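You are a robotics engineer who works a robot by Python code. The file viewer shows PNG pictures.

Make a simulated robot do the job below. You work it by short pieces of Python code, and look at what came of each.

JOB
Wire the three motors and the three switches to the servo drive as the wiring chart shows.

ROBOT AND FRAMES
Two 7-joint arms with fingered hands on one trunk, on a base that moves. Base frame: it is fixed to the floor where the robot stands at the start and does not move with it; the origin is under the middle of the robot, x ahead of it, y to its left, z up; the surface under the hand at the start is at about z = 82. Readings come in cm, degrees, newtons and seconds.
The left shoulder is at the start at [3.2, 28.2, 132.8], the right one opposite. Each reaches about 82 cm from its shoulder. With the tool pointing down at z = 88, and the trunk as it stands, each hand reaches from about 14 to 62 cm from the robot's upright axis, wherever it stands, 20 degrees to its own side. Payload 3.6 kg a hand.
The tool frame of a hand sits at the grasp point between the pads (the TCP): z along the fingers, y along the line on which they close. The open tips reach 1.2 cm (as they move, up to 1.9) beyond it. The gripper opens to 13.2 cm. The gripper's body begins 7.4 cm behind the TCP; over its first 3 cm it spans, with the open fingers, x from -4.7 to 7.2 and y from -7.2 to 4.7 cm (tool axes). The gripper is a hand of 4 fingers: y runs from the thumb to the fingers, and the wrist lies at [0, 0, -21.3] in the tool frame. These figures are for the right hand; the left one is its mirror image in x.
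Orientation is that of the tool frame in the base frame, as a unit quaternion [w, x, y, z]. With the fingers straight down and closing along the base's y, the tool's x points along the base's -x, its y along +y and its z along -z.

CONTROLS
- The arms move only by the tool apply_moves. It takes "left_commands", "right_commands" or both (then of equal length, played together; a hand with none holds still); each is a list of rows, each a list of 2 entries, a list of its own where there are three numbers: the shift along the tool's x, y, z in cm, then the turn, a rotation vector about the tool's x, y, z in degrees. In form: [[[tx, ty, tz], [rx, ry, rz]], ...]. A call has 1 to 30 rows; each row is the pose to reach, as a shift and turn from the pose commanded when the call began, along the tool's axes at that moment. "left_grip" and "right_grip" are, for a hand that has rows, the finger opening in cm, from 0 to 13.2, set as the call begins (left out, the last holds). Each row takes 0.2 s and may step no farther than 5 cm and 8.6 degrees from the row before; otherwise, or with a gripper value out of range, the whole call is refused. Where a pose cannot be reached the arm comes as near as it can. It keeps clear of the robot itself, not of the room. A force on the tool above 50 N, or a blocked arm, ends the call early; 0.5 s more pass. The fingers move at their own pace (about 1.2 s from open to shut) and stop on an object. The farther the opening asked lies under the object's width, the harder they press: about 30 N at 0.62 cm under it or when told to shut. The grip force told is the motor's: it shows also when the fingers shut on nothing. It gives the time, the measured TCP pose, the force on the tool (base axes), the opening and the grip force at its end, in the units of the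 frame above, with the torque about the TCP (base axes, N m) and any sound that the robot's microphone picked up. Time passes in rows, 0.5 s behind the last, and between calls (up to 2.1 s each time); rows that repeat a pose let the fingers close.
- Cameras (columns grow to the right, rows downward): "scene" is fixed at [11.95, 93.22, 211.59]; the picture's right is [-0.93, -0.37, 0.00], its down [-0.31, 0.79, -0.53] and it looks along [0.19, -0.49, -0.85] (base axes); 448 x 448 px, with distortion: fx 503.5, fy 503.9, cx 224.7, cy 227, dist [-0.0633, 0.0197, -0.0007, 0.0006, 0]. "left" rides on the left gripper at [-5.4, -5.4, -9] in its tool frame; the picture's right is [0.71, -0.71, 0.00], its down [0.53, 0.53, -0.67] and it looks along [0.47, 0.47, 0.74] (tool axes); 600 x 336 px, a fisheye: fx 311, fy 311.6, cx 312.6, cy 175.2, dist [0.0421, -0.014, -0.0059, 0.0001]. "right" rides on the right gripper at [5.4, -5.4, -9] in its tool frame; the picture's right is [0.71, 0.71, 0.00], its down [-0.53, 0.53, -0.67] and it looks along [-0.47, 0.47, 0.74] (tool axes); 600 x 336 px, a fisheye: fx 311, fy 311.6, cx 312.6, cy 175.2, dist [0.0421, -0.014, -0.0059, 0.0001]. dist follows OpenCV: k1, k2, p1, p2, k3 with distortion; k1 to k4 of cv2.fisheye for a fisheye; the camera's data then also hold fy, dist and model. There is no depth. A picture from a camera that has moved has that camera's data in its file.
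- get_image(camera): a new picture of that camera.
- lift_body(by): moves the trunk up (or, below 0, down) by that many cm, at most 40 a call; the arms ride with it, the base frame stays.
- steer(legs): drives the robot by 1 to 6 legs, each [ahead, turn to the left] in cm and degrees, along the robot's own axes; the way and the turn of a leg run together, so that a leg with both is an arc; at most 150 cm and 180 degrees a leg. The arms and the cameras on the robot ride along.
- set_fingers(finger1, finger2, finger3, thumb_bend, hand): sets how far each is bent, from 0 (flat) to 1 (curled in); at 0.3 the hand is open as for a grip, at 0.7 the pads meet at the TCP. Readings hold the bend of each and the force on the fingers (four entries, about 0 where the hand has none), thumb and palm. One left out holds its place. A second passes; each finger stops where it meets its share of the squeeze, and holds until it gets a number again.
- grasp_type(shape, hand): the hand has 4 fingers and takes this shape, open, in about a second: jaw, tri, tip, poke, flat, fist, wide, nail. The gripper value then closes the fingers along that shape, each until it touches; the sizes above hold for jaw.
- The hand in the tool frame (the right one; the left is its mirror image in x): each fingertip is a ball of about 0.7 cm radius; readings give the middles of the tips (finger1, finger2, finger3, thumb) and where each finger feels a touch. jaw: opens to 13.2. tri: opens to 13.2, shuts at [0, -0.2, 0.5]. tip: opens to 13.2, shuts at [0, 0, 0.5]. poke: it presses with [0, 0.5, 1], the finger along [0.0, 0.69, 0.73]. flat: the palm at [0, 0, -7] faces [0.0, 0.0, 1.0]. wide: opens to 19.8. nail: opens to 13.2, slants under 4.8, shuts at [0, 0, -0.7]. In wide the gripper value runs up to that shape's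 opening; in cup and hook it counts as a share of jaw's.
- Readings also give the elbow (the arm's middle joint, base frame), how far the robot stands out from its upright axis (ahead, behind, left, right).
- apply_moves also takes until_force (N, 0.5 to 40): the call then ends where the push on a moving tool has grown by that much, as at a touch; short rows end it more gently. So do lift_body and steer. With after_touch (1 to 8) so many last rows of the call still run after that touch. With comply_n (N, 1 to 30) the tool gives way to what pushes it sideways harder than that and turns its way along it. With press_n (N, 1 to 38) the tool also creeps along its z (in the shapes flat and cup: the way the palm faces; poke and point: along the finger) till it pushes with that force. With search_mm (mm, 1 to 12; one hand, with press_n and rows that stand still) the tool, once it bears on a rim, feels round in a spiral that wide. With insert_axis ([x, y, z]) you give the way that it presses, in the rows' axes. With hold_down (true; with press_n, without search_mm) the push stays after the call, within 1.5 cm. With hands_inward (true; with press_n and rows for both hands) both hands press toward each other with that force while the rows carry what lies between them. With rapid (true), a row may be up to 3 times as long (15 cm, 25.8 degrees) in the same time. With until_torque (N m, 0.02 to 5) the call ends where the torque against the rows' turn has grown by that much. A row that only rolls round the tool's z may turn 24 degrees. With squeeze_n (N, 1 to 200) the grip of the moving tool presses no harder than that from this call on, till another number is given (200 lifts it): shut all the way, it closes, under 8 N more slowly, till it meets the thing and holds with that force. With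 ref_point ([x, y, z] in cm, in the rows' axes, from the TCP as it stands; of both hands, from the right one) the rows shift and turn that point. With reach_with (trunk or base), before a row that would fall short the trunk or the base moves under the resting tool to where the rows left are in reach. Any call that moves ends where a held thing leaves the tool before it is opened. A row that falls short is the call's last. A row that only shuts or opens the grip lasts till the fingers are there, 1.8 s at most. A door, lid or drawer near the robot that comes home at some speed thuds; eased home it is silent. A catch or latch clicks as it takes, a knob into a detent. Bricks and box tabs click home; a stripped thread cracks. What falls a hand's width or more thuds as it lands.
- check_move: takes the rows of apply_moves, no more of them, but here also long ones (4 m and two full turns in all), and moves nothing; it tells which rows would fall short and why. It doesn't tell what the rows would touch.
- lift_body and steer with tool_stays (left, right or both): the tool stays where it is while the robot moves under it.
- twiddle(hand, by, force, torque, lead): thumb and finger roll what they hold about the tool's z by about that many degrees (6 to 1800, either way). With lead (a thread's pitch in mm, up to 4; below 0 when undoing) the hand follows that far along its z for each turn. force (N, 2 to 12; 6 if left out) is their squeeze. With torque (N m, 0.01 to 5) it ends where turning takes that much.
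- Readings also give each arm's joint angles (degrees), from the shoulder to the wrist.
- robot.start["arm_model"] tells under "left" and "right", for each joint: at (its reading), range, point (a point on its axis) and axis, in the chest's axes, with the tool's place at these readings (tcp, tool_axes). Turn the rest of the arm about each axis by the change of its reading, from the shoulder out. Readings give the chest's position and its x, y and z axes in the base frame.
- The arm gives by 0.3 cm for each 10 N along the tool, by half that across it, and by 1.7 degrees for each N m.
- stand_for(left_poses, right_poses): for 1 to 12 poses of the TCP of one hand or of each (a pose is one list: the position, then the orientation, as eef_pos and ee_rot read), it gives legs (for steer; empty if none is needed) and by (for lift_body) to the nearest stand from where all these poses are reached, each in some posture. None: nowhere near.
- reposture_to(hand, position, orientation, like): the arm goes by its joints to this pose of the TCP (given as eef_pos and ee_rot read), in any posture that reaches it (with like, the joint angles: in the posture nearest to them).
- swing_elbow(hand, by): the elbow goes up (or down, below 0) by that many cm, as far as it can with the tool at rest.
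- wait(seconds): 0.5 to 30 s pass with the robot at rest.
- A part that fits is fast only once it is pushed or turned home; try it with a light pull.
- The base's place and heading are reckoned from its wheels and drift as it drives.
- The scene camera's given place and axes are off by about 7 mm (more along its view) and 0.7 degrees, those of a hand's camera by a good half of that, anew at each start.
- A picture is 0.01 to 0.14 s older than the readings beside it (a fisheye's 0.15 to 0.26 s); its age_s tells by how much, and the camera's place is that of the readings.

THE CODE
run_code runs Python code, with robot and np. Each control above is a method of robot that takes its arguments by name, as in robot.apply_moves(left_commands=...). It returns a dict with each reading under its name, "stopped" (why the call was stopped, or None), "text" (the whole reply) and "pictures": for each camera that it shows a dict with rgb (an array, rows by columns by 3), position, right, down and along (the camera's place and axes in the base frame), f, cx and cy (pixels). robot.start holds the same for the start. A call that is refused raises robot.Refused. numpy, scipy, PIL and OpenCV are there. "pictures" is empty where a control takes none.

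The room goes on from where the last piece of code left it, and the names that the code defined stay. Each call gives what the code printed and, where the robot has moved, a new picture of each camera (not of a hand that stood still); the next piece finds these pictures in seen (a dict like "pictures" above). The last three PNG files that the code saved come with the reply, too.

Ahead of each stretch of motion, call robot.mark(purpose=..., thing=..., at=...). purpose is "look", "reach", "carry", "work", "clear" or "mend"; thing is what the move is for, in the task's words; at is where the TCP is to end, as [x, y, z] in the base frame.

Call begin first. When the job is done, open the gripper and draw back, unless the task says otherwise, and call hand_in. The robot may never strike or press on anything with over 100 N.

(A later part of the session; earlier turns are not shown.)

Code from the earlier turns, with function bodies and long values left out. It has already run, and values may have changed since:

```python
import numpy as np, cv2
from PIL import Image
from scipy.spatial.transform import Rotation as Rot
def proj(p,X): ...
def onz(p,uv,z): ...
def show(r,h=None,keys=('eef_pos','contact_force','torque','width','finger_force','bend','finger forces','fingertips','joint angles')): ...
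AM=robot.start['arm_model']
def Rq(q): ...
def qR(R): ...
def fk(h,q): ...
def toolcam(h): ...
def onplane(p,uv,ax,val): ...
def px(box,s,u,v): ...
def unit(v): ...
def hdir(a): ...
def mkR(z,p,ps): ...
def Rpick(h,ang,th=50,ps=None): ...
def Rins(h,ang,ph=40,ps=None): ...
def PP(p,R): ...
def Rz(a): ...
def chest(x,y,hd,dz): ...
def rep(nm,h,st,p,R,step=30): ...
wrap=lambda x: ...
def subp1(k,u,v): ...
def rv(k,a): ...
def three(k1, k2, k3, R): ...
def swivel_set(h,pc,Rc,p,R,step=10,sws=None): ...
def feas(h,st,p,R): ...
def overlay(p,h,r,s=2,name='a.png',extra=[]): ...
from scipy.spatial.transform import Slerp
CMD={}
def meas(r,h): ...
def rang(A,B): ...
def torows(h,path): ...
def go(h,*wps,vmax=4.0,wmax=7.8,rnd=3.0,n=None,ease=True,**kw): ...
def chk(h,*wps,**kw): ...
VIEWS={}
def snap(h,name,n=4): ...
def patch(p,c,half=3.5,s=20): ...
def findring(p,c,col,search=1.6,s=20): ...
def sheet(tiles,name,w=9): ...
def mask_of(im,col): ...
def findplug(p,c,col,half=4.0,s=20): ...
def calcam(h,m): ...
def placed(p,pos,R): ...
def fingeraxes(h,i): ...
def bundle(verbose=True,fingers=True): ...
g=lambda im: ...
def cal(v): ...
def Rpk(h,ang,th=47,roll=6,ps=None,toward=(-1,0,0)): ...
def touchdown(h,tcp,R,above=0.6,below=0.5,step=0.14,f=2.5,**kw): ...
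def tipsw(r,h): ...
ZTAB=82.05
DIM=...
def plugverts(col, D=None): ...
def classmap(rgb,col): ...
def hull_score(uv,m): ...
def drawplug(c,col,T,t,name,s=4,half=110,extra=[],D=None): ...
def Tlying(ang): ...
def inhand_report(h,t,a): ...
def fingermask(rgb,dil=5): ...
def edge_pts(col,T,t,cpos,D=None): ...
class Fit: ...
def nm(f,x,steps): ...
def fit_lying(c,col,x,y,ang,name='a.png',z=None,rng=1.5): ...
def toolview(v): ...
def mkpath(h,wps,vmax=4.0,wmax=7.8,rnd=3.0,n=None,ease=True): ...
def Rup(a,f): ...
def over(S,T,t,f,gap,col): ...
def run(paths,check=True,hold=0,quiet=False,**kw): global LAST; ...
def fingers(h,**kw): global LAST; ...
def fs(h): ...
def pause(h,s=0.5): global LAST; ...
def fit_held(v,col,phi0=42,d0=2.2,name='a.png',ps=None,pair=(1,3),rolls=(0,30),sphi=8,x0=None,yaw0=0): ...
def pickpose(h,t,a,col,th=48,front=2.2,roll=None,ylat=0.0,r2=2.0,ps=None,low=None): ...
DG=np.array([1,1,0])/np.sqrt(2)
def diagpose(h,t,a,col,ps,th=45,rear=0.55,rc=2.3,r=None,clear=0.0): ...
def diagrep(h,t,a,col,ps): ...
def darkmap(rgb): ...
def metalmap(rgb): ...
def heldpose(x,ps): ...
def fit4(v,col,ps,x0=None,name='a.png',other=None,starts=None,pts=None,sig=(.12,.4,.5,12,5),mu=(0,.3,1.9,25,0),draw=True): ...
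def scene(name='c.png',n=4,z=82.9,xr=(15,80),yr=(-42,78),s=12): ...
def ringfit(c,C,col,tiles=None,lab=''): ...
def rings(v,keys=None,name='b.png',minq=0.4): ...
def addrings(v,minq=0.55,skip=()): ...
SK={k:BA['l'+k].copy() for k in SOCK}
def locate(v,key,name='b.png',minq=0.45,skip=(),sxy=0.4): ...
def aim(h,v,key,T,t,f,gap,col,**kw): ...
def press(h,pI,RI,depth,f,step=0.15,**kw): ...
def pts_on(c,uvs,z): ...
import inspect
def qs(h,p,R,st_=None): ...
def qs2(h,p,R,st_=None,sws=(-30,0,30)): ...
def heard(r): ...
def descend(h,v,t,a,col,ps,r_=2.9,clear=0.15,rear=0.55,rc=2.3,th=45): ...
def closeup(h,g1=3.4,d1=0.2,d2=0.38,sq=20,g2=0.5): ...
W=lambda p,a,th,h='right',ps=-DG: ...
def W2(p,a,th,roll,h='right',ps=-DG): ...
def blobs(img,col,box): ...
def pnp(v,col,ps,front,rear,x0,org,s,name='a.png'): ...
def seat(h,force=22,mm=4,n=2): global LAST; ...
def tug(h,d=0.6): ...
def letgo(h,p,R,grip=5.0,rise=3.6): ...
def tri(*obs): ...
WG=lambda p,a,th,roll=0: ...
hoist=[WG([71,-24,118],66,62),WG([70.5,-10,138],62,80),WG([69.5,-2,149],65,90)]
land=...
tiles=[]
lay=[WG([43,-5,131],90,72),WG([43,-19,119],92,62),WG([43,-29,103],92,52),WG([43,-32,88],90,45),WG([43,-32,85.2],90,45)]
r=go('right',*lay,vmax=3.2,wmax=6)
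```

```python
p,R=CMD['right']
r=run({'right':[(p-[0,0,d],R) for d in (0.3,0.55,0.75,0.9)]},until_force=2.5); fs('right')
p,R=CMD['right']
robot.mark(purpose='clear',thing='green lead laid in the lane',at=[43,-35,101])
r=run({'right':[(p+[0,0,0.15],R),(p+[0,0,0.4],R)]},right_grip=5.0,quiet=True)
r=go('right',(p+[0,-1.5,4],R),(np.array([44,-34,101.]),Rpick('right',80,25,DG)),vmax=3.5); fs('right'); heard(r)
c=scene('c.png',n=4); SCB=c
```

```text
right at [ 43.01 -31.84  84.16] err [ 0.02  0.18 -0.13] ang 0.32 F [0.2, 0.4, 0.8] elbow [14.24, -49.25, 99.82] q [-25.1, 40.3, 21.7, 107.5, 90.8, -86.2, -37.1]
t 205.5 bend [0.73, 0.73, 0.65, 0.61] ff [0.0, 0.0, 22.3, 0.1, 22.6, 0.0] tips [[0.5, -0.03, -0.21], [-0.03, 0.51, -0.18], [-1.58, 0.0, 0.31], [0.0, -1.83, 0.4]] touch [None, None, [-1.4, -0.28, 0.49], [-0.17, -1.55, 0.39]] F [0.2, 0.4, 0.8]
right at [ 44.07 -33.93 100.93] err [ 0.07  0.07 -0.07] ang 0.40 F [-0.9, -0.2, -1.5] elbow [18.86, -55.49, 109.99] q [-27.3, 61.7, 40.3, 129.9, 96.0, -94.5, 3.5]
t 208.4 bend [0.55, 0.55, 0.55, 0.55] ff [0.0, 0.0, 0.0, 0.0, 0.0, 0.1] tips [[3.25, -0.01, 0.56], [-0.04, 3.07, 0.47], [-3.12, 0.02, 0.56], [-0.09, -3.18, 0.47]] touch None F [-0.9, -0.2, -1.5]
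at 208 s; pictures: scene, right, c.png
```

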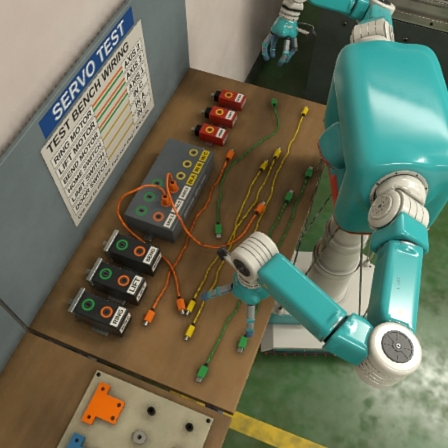

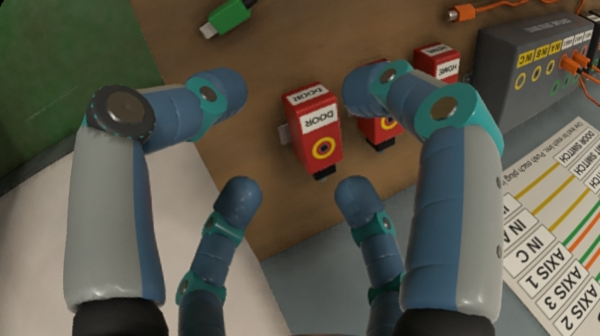

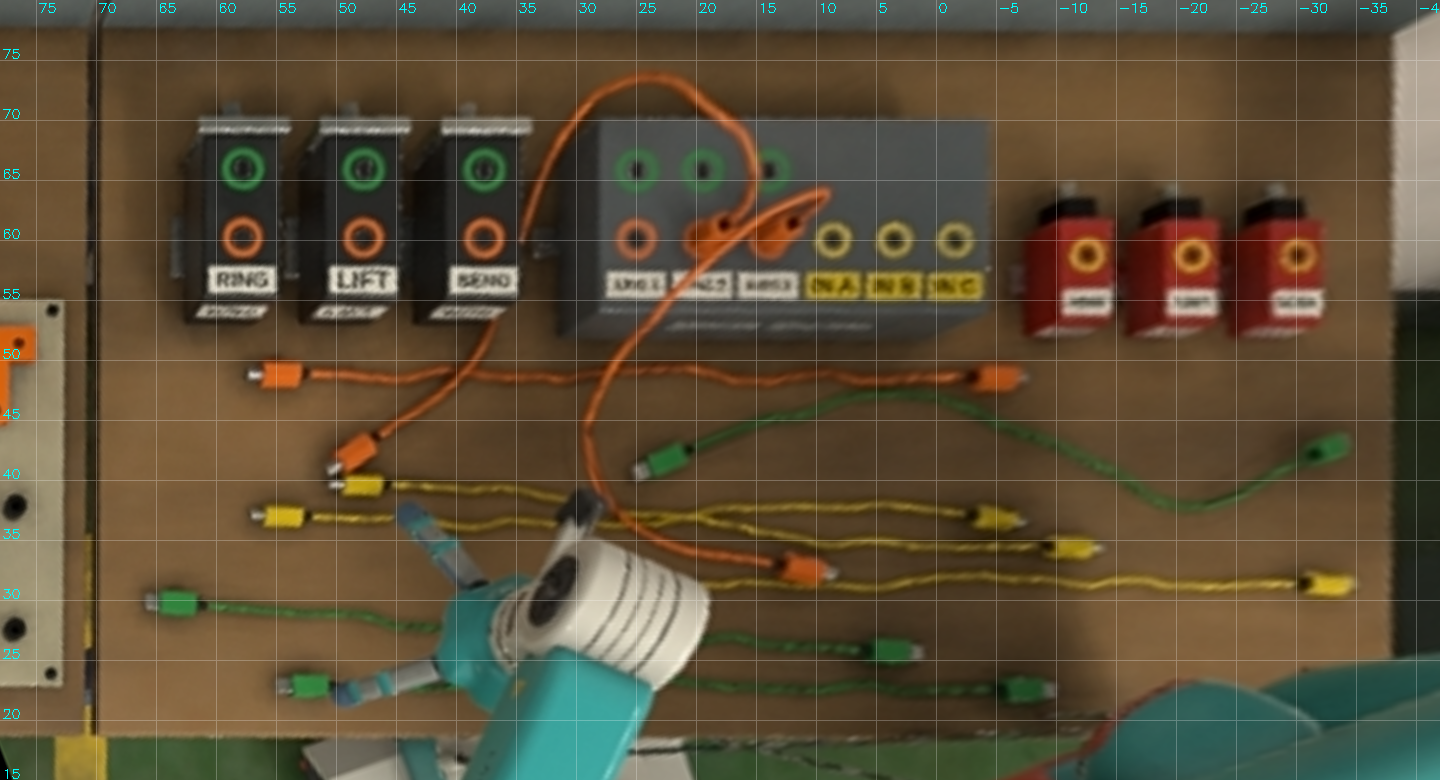

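```python
robot.mark(purpose='reach',thing='orange lead for RING - AXIS 2',at=[42.4,48.4,84.7])
r=robot.steer(legs=[[0,-35]]); LAST=r; print(r['stopped'],r['robot x, y, heading'],r['chest position'],r['chest axes'],r['stands out'])
for h in ('left','right'): CMD[h]=meas(r,h); print(h,CMD[h][0],r[h+'_elbow'],r[h+'_joint angles'])
STAND=2
snap('left','L60'); snap('right','R60'); c=scene('c.png')
```

```text
None [5.52, 1.56, -15.4] [5.87, 1.23, 121.18] [[0.9651, -0.2614, -0.0124], [0.2614, 0.9652, 0.0001], [0.0119, -0.0033, 0.9999]] [44.6, 26.0, 65.2, 62.8]
left [ 48.94  31.8  106.16] [31.28, 54.73, 124.77] [35.2, 92.1, -23.9, 123.8, 98.9, -94.9, 133.3]
right [ 17.84 -48.33 100.98] [-15.59, -51.38, 109.84] [-27.4, 61.7, 40.5, 129.8, 96.1, -94.5, 3.3]
at 211 s; pictures: scene, right, left, c.png
```

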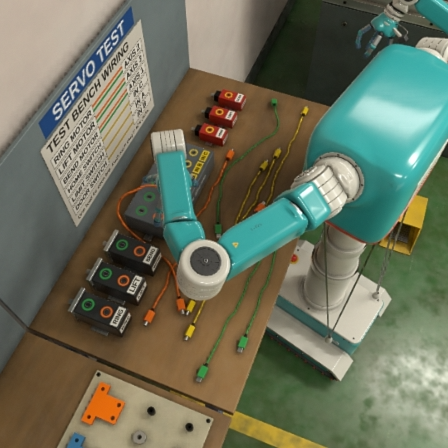

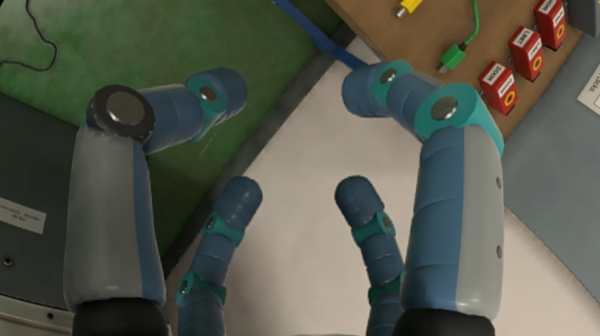

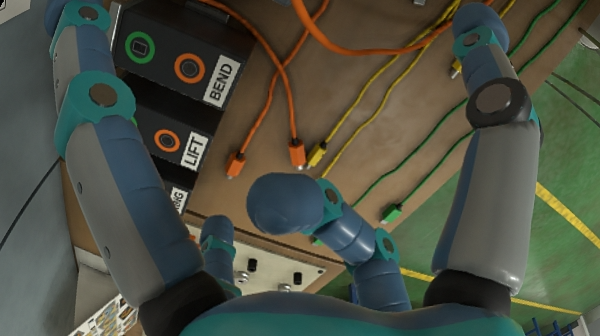

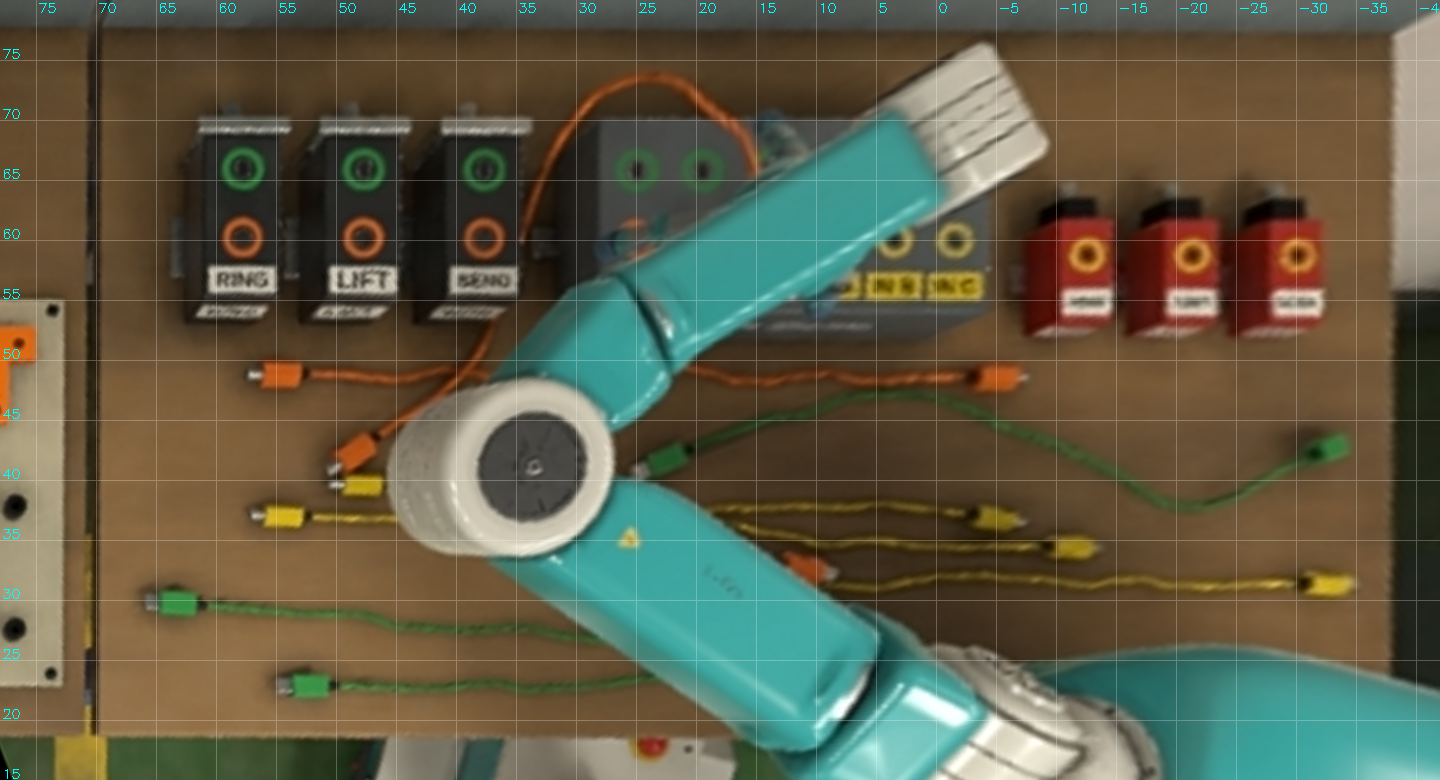

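```python
o=rings('L60',['oB','gB','oL','gL','oR'],'a.png',0.3)
cr=cal('R60'); im=np.uint8(g(cr['rgb'])); im=np.array(Image.fromarray(im).crop((380,0,600,140)).resize((1100,700),Image.LANCZOS))
for k in ('DOOR','LIMIT','HOME'):
    u=(proj(cr,SK[k])-[380,0]+0.5)*5; cv2.circle(im,(int(u[0]),int(u[1])),3,(0,255,255),-1)
Image.fromarray(im).save('b.png')
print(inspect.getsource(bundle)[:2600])
```

```text
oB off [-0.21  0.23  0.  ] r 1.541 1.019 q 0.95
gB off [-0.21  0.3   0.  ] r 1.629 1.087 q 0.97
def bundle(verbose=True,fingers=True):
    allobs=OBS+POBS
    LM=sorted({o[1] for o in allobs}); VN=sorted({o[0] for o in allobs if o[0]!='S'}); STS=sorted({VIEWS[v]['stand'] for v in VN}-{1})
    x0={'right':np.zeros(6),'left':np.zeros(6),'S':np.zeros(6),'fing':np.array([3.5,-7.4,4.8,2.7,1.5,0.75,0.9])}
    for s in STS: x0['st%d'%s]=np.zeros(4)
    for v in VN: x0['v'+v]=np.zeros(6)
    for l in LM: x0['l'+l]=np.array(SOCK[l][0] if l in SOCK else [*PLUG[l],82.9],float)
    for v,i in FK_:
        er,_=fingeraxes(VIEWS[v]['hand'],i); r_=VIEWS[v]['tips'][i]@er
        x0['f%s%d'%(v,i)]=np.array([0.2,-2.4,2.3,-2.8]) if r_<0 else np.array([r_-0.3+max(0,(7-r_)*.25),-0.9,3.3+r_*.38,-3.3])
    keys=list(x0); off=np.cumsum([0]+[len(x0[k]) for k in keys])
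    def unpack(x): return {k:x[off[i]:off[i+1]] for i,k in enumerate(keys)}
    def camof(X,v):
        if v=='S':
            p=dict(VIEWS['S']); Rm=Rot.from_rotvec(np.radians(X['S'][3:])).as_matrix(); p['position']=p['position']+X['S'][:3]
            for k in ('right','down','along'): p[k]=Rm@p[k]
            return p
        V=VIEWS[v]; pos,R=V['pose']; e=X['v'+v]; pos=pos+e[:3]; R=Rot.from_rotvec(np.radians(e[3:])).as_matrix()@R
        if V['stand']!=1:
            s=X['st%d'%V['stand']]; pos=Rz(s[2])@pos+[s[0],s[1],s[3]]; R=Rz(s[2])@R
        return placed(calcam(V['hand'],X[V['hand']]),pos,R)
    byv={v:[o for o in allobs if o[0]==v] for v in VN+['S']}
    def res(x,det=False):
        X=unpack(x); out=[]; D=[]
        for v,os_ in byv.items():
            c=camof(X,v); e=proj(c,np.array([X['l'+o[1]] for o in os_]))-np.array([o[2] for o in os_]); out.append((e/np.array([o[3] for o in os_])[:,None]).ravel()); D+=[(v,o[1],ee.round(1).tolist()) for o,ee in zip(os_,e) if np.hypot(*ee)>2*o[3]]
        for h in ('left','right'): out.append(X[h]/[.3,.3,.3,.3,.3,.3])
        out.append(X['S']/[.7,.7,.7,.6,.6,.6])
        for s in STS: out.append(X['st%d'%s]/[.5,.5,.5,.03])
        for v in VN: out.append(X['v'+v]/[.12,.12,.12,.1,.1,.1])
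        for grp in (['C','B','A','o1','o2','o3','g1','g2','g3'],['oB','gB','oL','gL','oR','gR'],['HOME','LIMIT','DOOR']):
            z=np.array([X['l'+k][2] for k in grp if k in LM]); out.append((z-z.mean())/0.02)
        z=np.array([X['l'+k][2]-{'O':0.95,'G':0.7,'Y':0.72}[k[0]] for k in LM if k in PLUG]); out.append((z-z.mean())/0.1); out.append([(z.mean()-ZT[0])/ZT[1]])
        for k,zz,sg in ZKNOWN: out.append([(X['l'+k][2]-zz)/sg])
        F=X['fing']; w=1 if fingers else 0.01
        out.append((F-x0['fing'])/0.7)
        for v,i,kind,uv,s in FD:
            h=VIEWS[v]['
at 211 s; pictures: a.png, b.png
```

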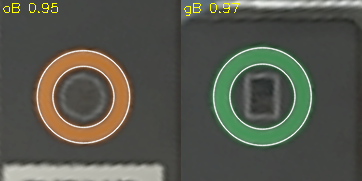

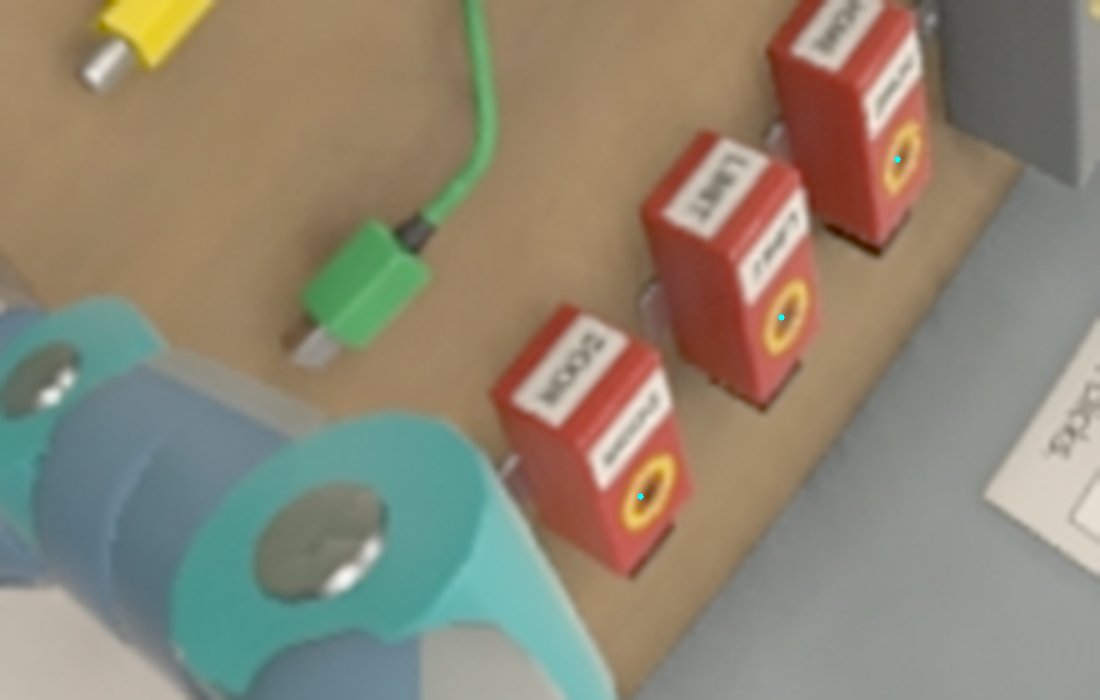

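```python
st=(5.7,1.3,-15.2,-11)
LA=np.array([1,-1,0])/np.sqrt(2); LB=-LA
print(LAST['left_joint angles'], qs2('left',*CMD['left']), AM['left']['range'])
t,a=fit_lying(cal('L60'),'o',42.3,48.5,125,'a.png')
for nm_,ps in (('LA',LA),('LB',LB)):
    tcp,Rd=diagpose('left',t,a,'o',ps,r=2.9,clear=0.15); print(nm_,'pick',tcp.round(1),'cam',(tcp+Rd@[-5.4,-5.4,-9]).round(1),qs2('left',tcp,Rd,sws=(0,30,60)))
    T0,t0=heldpose([0,0.95,2.1,2.0,0,0],ps)
    for f in (-90,-60,-30,0):
        p,R=over(SK['oR'],T0,t0,f,0.4,'o'); print('  f',f,qs2('left',p,R))
```

```text
[35.2, 92.1, -23.9, 123.8, 98.9, -94.9, 133.3] d34 -30:[26, 68, 0, 123, 87, -122, 135]! 0:[40, 92, -29, 123, 100, -94, 133] 30:[-30, 123, 26, 123, 114, -68, 126] [[-66.0, 170.0], [-23.0, 147.0], [-147.0, 147.0], [2.0, 144.0], [-164.0, 164.0], [-115.0, 115.0], [-172.0, 172.0]]
plug centre [42.12 48.69] ang 125.3 score 196
LA pick [42.3 48.5 84.7] cam [39.7 38.9 91.1] d42 0:[12, 69, -37, 103, 56, -117, 34]! 30:[50, 80, -89, 103, 77, -95, 44] 60:[89, 70, -142, 103, 94, -70, 46]
  f -90 d59 -30:[24, 70, 3, 38, 77, -101, -70] 0:[28, 79, -29, 38, 105, -91, -70] 30:[45, 85, -74, 38, 134, -82, -75]
  f -60 d55 -30:[3, 68, 19, 60, 79, -93, -32] 0:[0, 82, -4, 60, 105, -78, -33] 30:[21, 95, -50, 60, 134, -64, -41]
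  f -30 d51 -30:[-8, 64, 28, 77, 74, -86, 5] 0:[-19, 81, 13, 77, 96, -67, 6] 30:[-20, 99, -10, 77, 124, -49, -1]
  f 0 d47 -30:[-12, 61, 29, 89, 62, -84, 42] 0:[-26, 80, 18, 89, 81, -63, 49] 30:[-43, 100, 12, 89, 103, -41, 48]
LB pick [42.3 48.5 84.7] cam [52.2 47.7 91.1] d42 0:[12, 69, -37, 103, 56, -117, -146]! 30:[50, 80, -89, 103, 77, -95, -136] 60:[89, 70, -142, 103, 94, -70, -134]
  f -90 d59 -30:[24, 70, 3, 38, 77, -101, 110] 0:[28, 79, -29, 38, 105, -91, 110] 30:[45, 85, -74, 38, 134, -82, 105]
  f -60 d55 -30:[3, 68, 19, 60, 79, -93, 148] 0:[0, 82, -4, 60, 105, -78, 147] 30:[21, 95, -50, 60, 134, -64, 139]
  f -30 d51 -30:[-8, 64, 28, 77, 74, -86, -175]! 0:[-19, 81, 13, 77, 96, -67, -174]! 30:[-20, 99, -10, 77, 124, -49, 179]!
  f 0 d47 -30:[-12, 61, 29, 89, 62, -84, -138] 0:[-26, 80, 18, 89, 81, -63, -131] 30:[-43, 100, 12, 89, 103, -41, -132]
at 211 s; pictures: a.png
```

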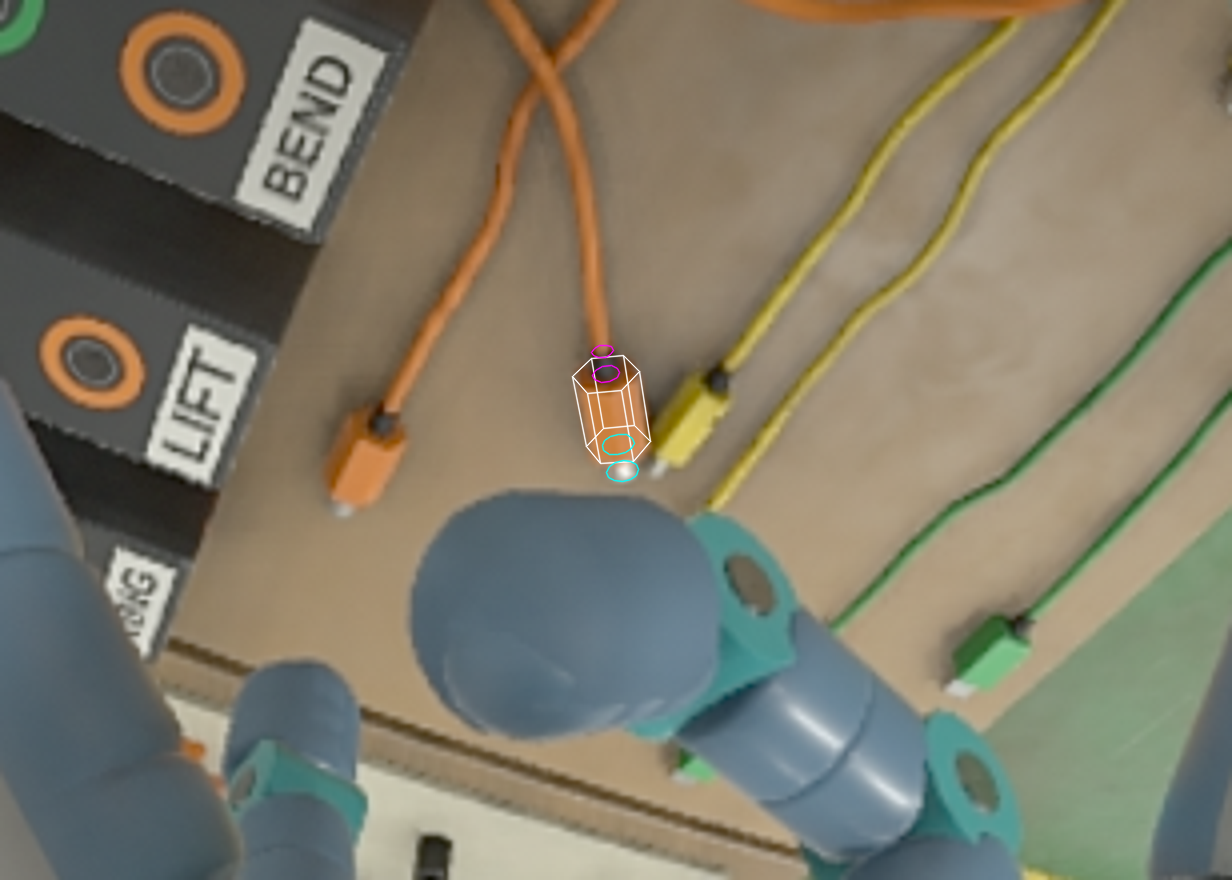

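```python
def pickpose(h,t,a,col,ps,r_=2.9,**kw): return diagpose(h,t,a,col,ps,r=r_,clear=0.15,**kw)
tcp,Rd=pickpose('left',t,a,'o',LA)
hov=tcp-5.5*Rd[:,2]+[0,0,1.3]
Rm=Slerp([0,1],Rot.from_matrix([CMD['left'][1],Rd]))(0.7).as_matrix()
chk('left',(np.array([45,41,98.]),Rm),(hov,Rd),(tcp,Rd))
robot.mark(purpose='reach',thing='orange lead for RING - AXIS 2',at=tcp.round(1).tolist())
r=go('left',(np.array([45,41,98.]),Rm),(hov,Rd),left_grip=4.5,hold=1); fs('left'); print(r['left_shape'])
snap('left','L61'); c=cal('L61')
t,a=fit_lying(c,'o',42.1,48.7,125,'a.png')
```

```text
17 every row is in reach
left fingertips at the last pose, as now bent (base frame): [[40.0, 39.7, 80.4], [48.5, 48.8, 80.5], [43.5, 44.8, 86.4], [35.8, 48.8, 87.8]]
left at [44.64 45.33 89.64] err [ 0.1   0.04 -0.26] ang 0.17 F [-0.1, -0.6, -0.1] elbow [35.9, 51.88, 119.19] q [45.1, 79.9, -72.2, 105.9, 77.1, -106.8, 44.0]
t 214.7 bend [0.57, 0.57, 0.57, 0.56] ff [0.0, 0.0, 0.0, 0.0, 0.1, 0.0] tips [[-2.95, -0.05, 0.47], [0.03, 2.86, 0.46], [2.89, 0.09, 0.51], [0.05, -2.92, 0.53]] touch None F [-0.1, -0.6, -0.1]
jaw
plug centre [42.33 48.4 ] ang 119.4 score 156
at 215 s; pictures: scene, left, a.png
```

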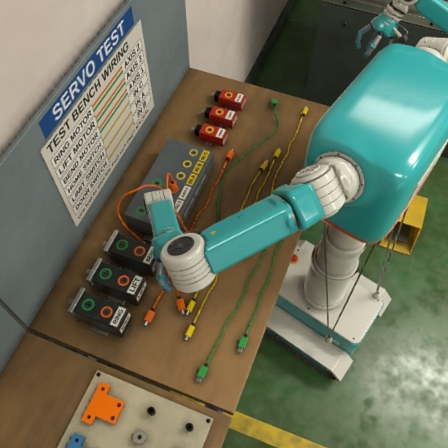

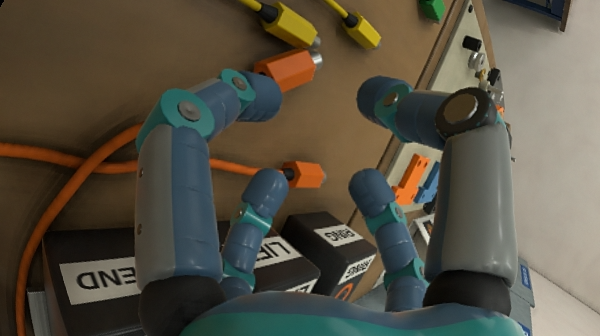

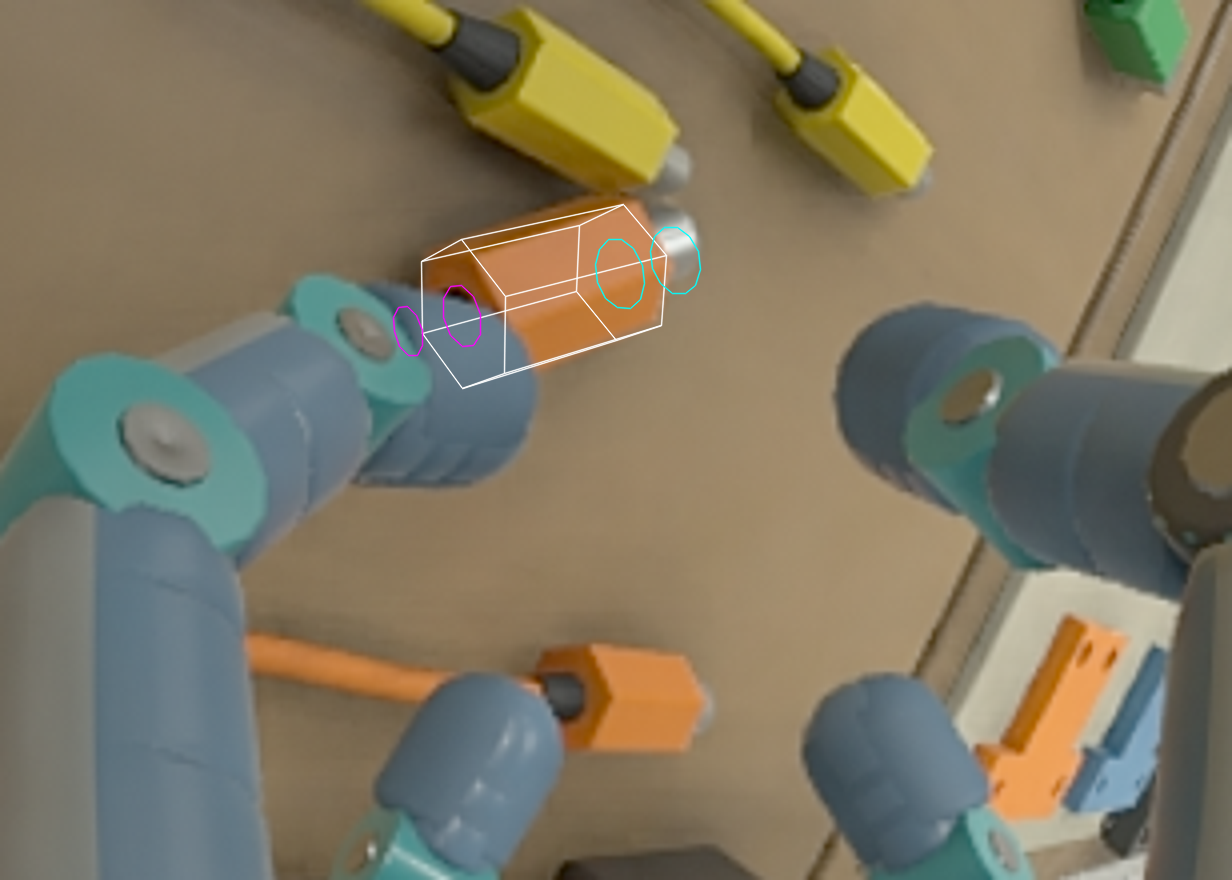

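```python
a_=Image.fromarray(np.uint8(g(VIEWS['R46']['rgb']))).crop((60,50,540,330)).resize((1440,840),Image.LANCZOS); a_.save('a.png')
b_=Image.fromarray(np.uint8(g(VIEWS['L61']['rgb']))).crop((60,50,540,330)).resize((1440,840),Image.LANCZOS); b_.save('b.png')
print(VIEWS['R46']['tips'],VIEWS['L61']['tips'])
for h,v in (('right','R46'),('left','L61')):
    c=toolview(v); print(h,c['position'].round(2),[ (proj(c,tp)-[60,50]+.5).round(1)*3 for tp in VIEWS[v]['tips']])
```

```text
[[ 2.83 -0.07  0.46]
 [ 0.11  2.92  0.56]
 [-2.95 -0.01  0.44]
 [ 0.02 -2.92  0.56]] [[-2.95 -0.05  0.47]
 [ 0.03  2.86  0.46]
 [ 2.89  0.09  0.51]
 [ 0.05 -2.92  0.53]]
right [ 5.31 -4.53 -8.7 ] [array([881.1, 150.9]), array([869.1, 408.3]), array([564.6, 418.8]), array([523.8, 147. ])]
left [-5.38 -5.05 -9.35] [array([610.2, 148.5]), array([643.2, 402.9]), array([913.8, 403.2]), array([957., 153.])]
at 215 s; pictures: a.png, b.png
```

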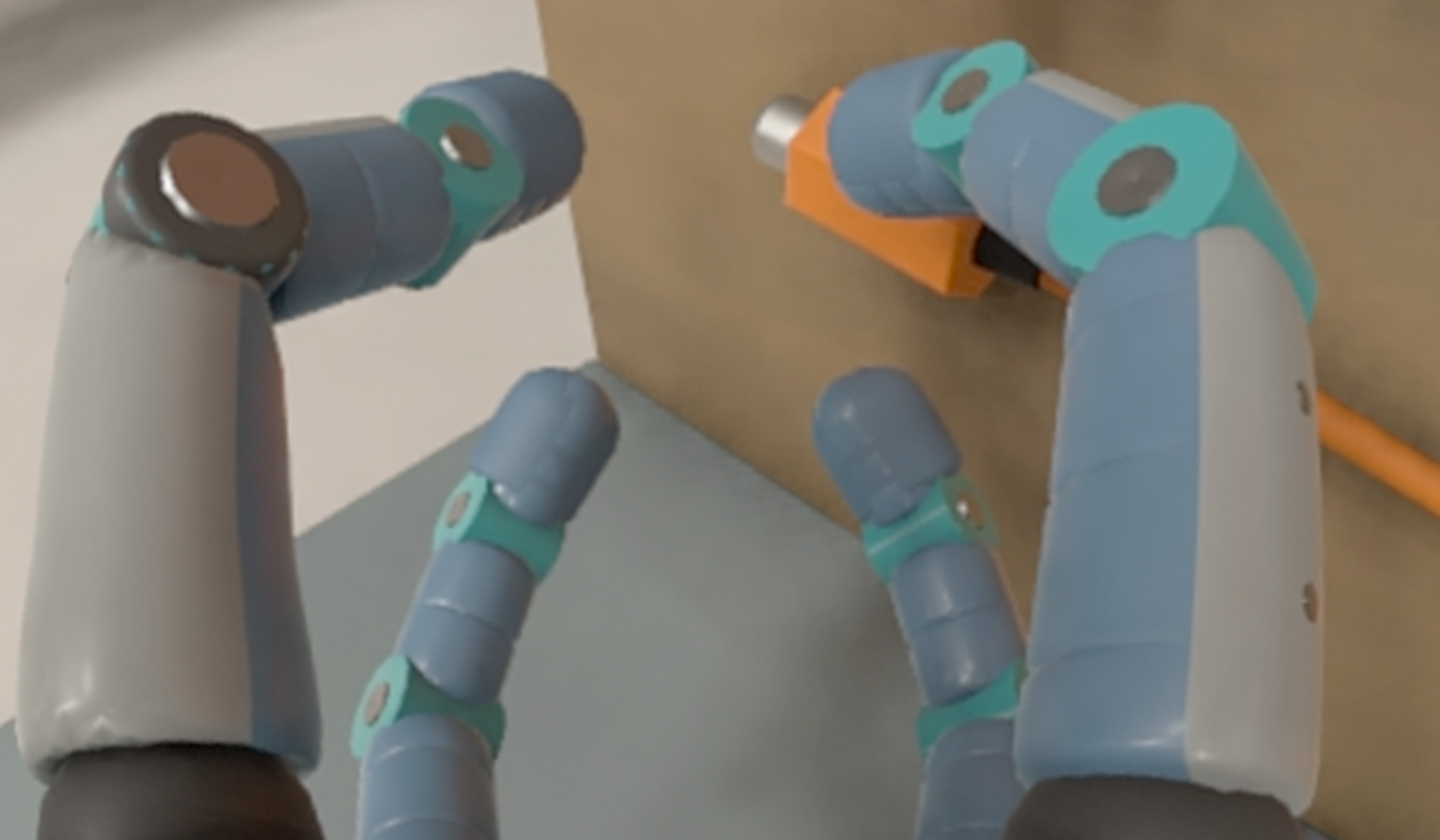

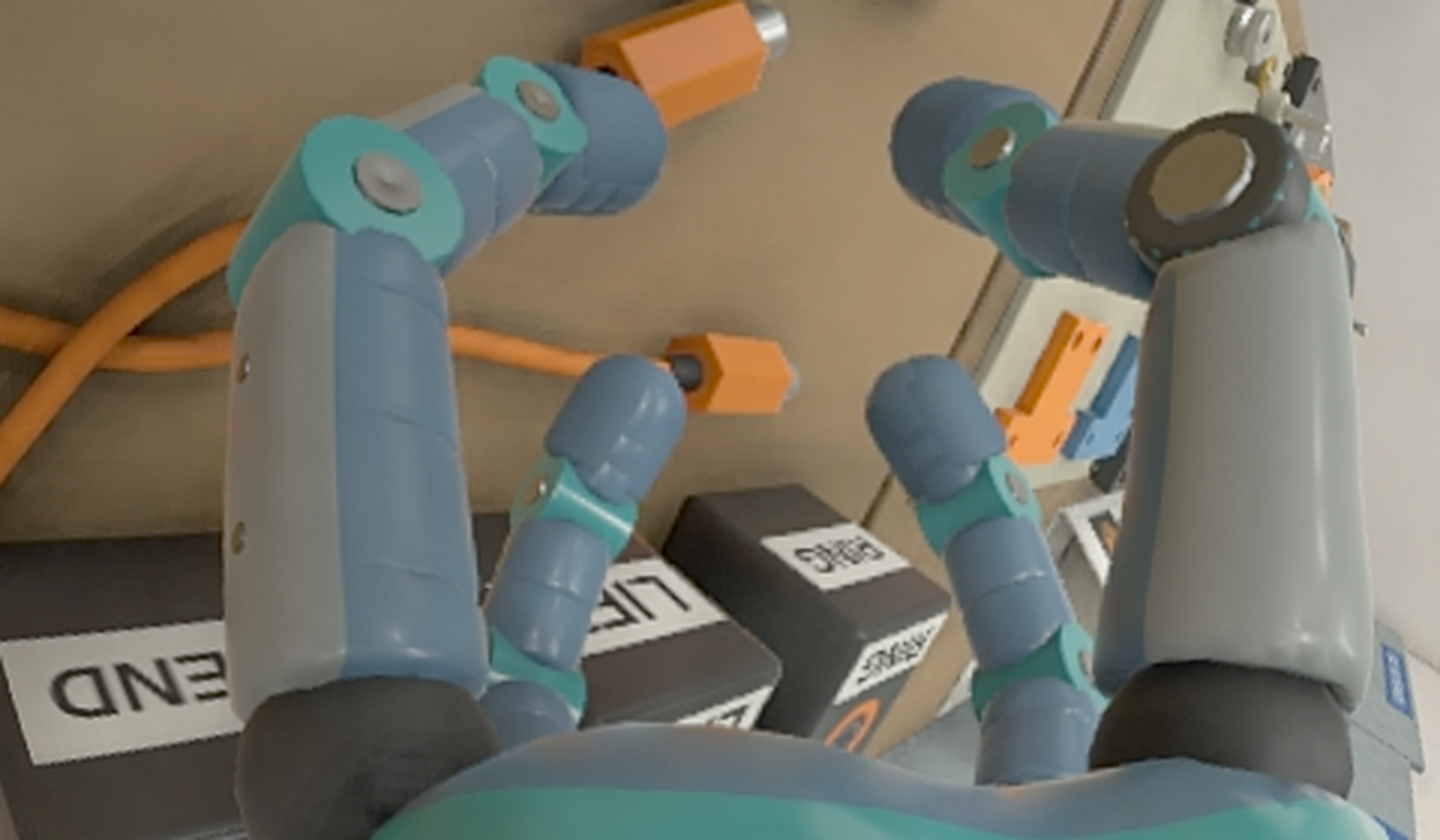

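```python
def fitly(c,col,x,y,ang,name='a.png',rng=1.0,rolls=(-20,0,20),pitch=False):
    F=Fit(c,col); L=DIM[col]['L']; V0=plugverts(col)[0]
    def pose(v):
        T=Tlying(v[2]*10)
        if pitch: T=rv(T[:,0],-v[4]*10)@T
        T=T@Rz(v[3]*20); t=np.array([v[0],v[1],0.])+T[:,2]*L/2; t[2]+=ZTAB-(V0@T.T+t)[:,2].min(); return T,t
    def f0(v): T,t=pose(v); return -hull_score(proj(c,F.V@T.T+t),F.m)
    e=[0] if pitch else []
    s0=min(([x+a,y+b,ang/10,0]+e for a in np.arange(-rng,rng+.1,.5) for b in np.arange(-rng,rng+.1,.5)),key=f0); cands=[]
    for ro in rolls:
        s_=list(s0); s_[3]=ro/20; s_,_=nm(lambda v:f0(v)+3*(v[3]-ro/20)**2,s_,[.3,.3,.6,.3]+[.3]*len(e))
        for sg in (2.0,0.8): s_,fv=nm(lambda v:-F.score(*pose(v),sg),s_,[.1,.1,.2,.2]+[.2]*len(e))
        cands.append((fv,s_))
    fv,s_=min(cands,key=lambda x:x[0]); T,t=pose(s_); drawplug(c,col,T,t,name)
    print('plug centre',np.round(s_[:2],2),'z %.2f ang %.1f roll %.0f'%(t[2],s_[2]*10,s_[3]*20),'pitch %.0f'%(s_[4]*10) if pitch else '','score %.0f'%-fv); return t,s_[2]*10
t,a=fitly(cal('L61'),'o',42.3,48.5,124,'a.png')
ty,ay=fitly(cal('L61'),'y',39.8,47.6,90,'b.png',rolls=(0,))
```

```text
plug centre [42.26 48.24] z 83.13 ang 124.8 roll -41  score 220
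plug centre [39.75 47.54] z 82.79 ang 89.8 roll -0  score 176
at 215 s; pictures: a.png, b.png
```

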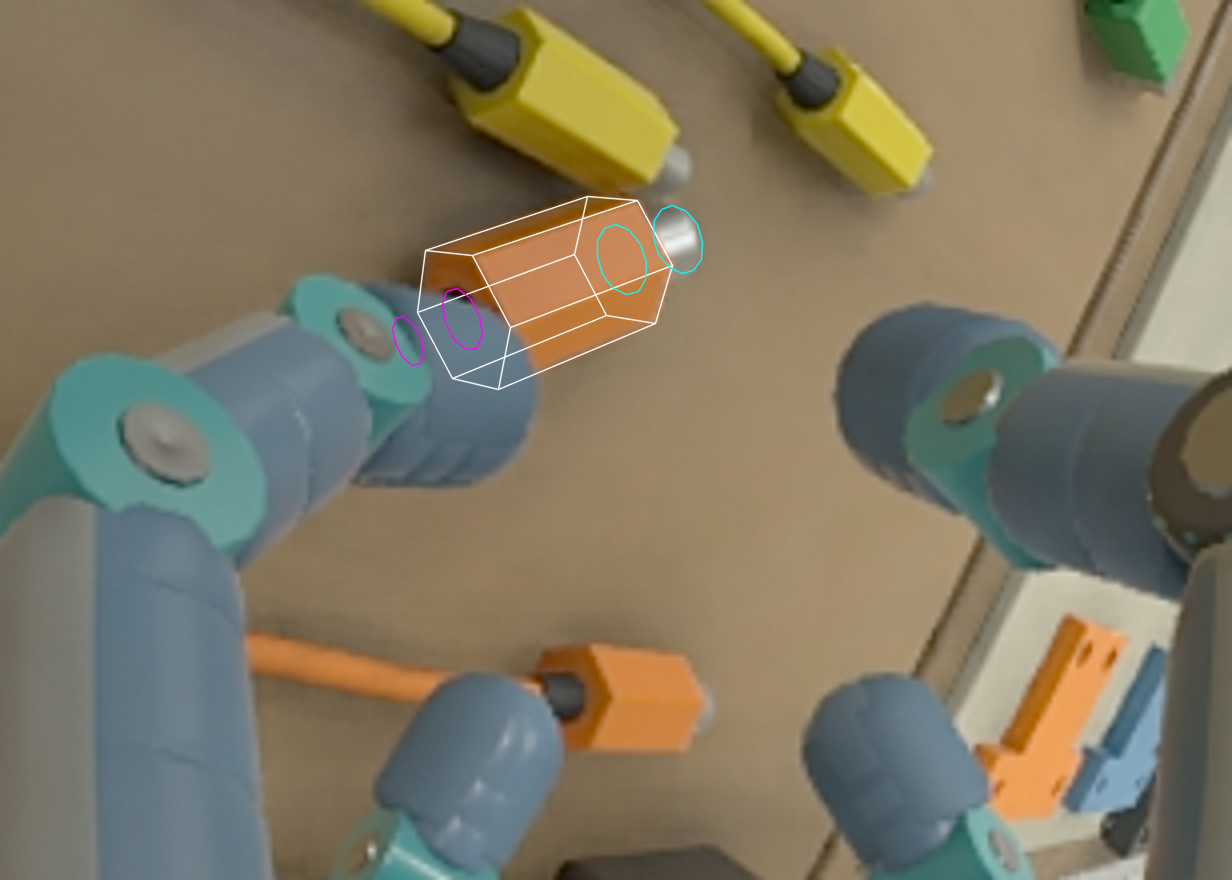

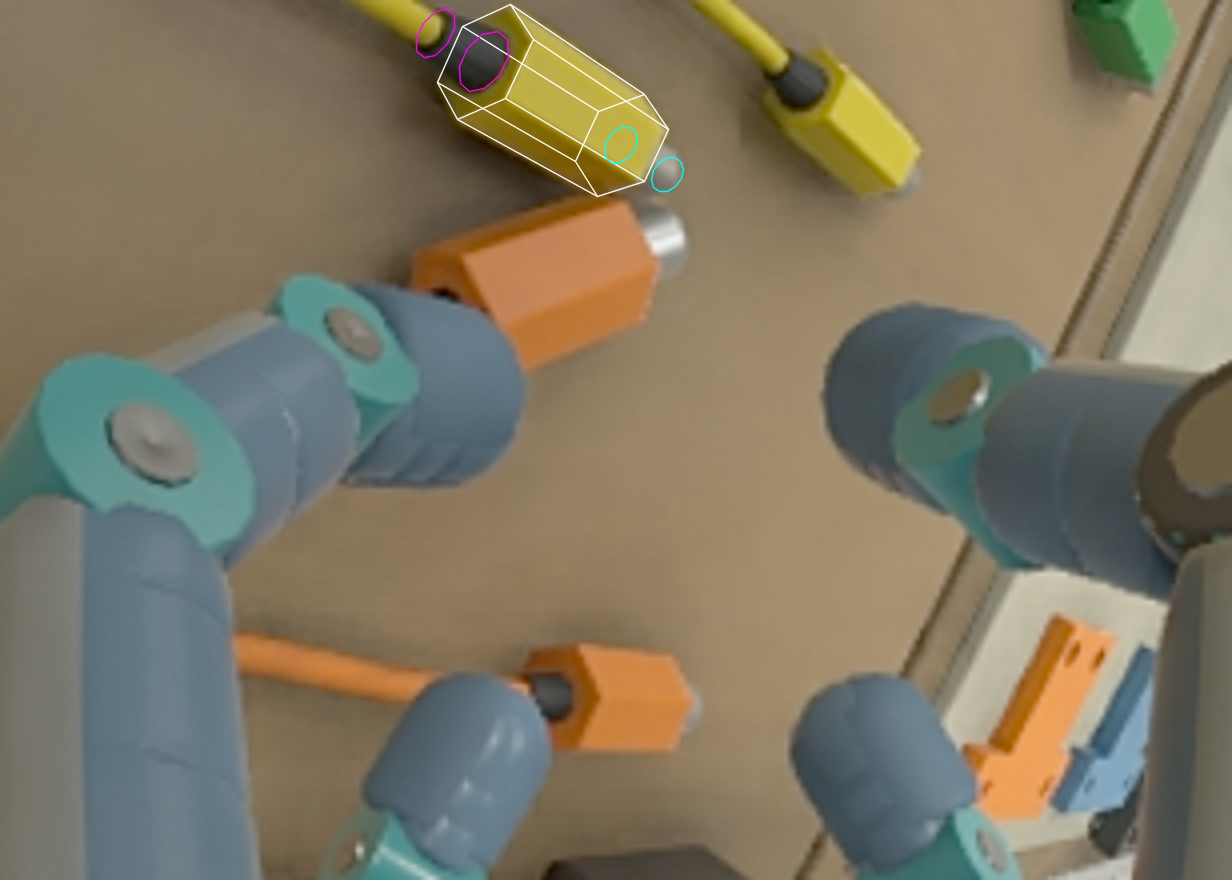

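```python
DIM['y']['pr']=0.4
def approach(h,v,t,a,col,ps,r_=2.9,clear=0.15,rear=0.65,rc=2.3,th=45,up_=1.6):
    off=CMD[h][0]-VIEWS[v]['pose'][0]; off[2]=0
    tcp,R=diagpose(h,t+off,a,col,ps,r=r_,clear=clear,rear=rear,rc=rc,th=th)
    r=go(h,(tcp+[0,0,up_]-0.5*hdir(a),R),(tcp,R),vmax=1.6,wmax=4,rnd=0.8); diagrep(h,t,a,col,ps); print('tips z',tipsw(r,h)[:,2].round(2)); return r
r=approach('left','L61',t,a,'o',LA); fs('left')
snap('left','L62'); t,a=fitly(cal('L62'),'o',42.26,48.3,125,'a.png',rng=0.5); diagrep('left',t,a,'o',LA)
```

```text
left at [42.23 48.16 84.4 ] err [-0.06  0.1  -0.31] ang 0.04 F [-0.1, -0.6, 1.1] elbow [34.78, 52.43, 117.13] q [38.8, 79.3, -74.8, 103.5, 71.6, -99.3, 43.0]
rear tips from rear end 0.78, plug left of middle by -0.07, heading off 0.0
tips z [82.62 82.66 85.44 85.51]
t 216.4 bend [0.57, 0.57, 0.57, 0.56] ff [0.5, 0.0, 0.1, 0.0, 0.1, 0.0] tips [[-2.95, -0.05, 0.47], [0.03, 2.86, 0.46], [2.89, 0.09, 0.51], [0.05, -2.92, 0.53]] touch [[-3.42, 0.42, 0.9], None, None, None] F [-0.1, -0.6, 1.1]
plug centre [42.13 47.99] z 83.12 ang 124.2 roll 18  score 206
rear tips from rear end 0.91, plug left of middle by 0.18, heading off -0.6
at 216 s; pictures: scene, left, a.png
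```

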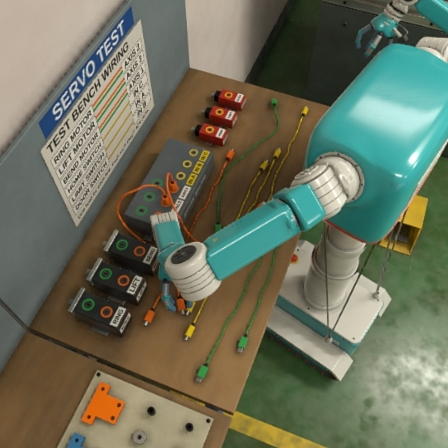

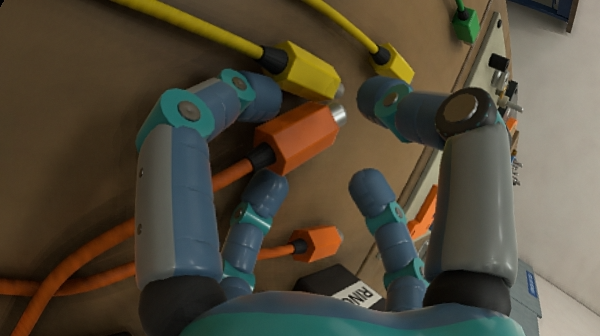

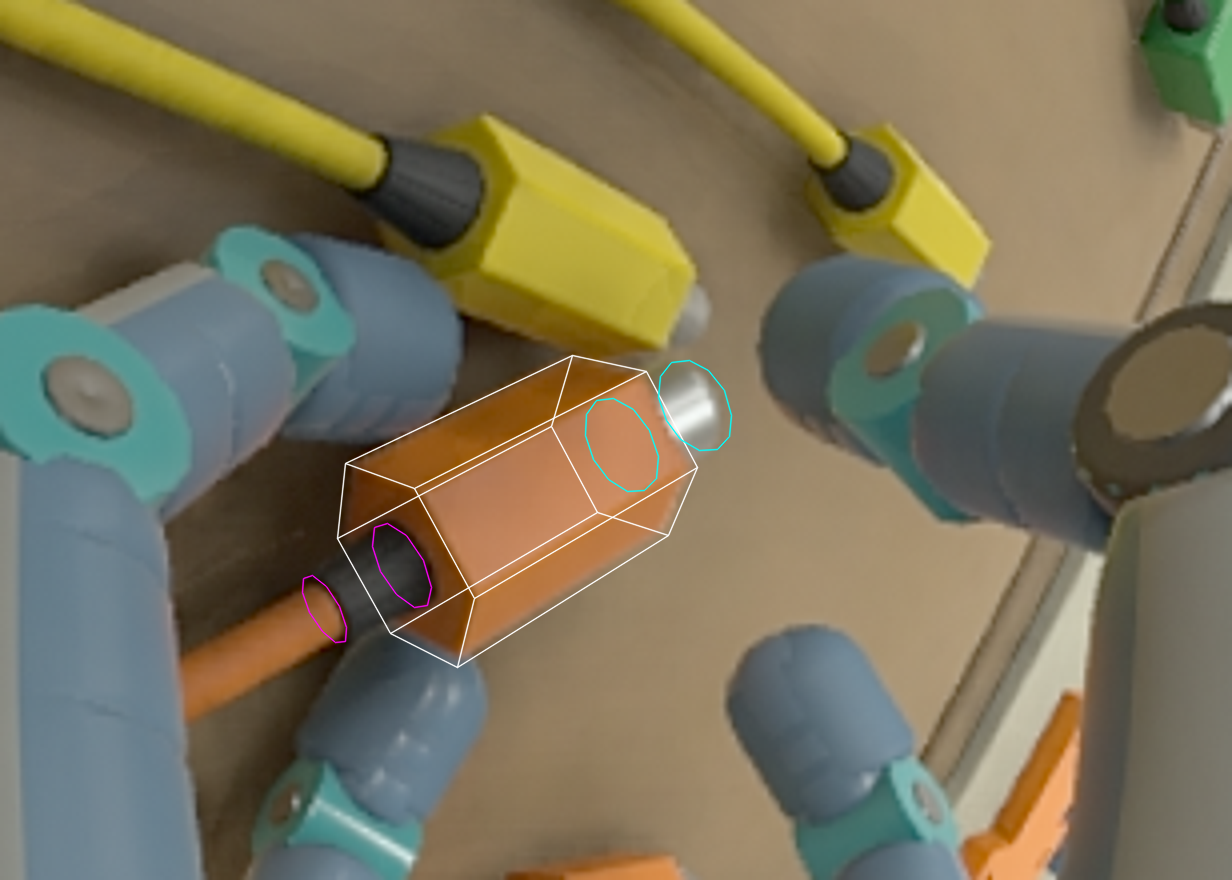

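```python
r=closeup('left',d1=0.0,d2=0.15)
p,R=CMD['left']
robot.mark(purpose='carry',thing='orange lead for RING - AXIS 2: plug to RING',at=[57.5,60,93])
r=go('left',(p+[0.3,0,4],R),vmax=1.5,hold=1); fs('left')
snap('left','L63'); T,tt,xh=fit4('L63','o',LA,x0=[0,0.95,2.0,2.5,0,0],mu=(0,.9,2.0,22,0))
```

```text
t 217.7 bend [0.59, 0.59, 0.6, 0.6] ff [0.1, 0.0, 0.0, 0.1, 0.0, 0.0] tips [[-2.37, -0.05, 0.46], [0.01, 2.43, 0.61], [2.34, 0.02, 0.55], [0.08, -2.41, 0.52]] touch None F [0.9, 0.0, 0.3]
t 219.2 bend [0.63, 0.63, 0.73, 0.66] ff [22.9, 19.9, 0.0, 0.0, 0.0, 0.0] tips [[-1.9, 0.0, 0.54], [0.07, 1.78, 0.57], [0.65, 0.07, -0.17], [0.0, -0.62, -0.04]] touch [[-1.61, 0.17, 0.49], [-0.34, 1.58, 0.47], None, None] F [-0.4, 0.3, -0.5]
left at [42.54 48.13 88.53] err [0.01 0.06 0.08] ang 0.14 F [0.4, 0.5, 0.4] elbow [34.35, 53.24, 119.53] q [40.9, 83.5, -72.6, 107.9, 74.6, -102.7, 42.6]
t 220.6 bend [0.63, 0.63, 0.73, 0.66] ff [23.0, 20.0, 0.0, 0.0, 0.0, 0.0] tips [[-1.9, 0.0, 0.54], [0.07, 1.78, 0.57], [0.65, 0.07, -0.17], [0.0, -0.62, -0.04]] touch [[-1.5, 0.24, 0.41], [-0.28, 1.63, 0.53], None, None] F [0.4, 0.5, 0.4]
held: lat 0.14 norm 1.03 front 1.85 phi 40.1 yaw -2.1 roll 30 score 154 t [ 0.34 -0.23  2.57] a [ 0.429 -0.48   0.765]
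at 221 s; pictures: scene, left, a.png
```

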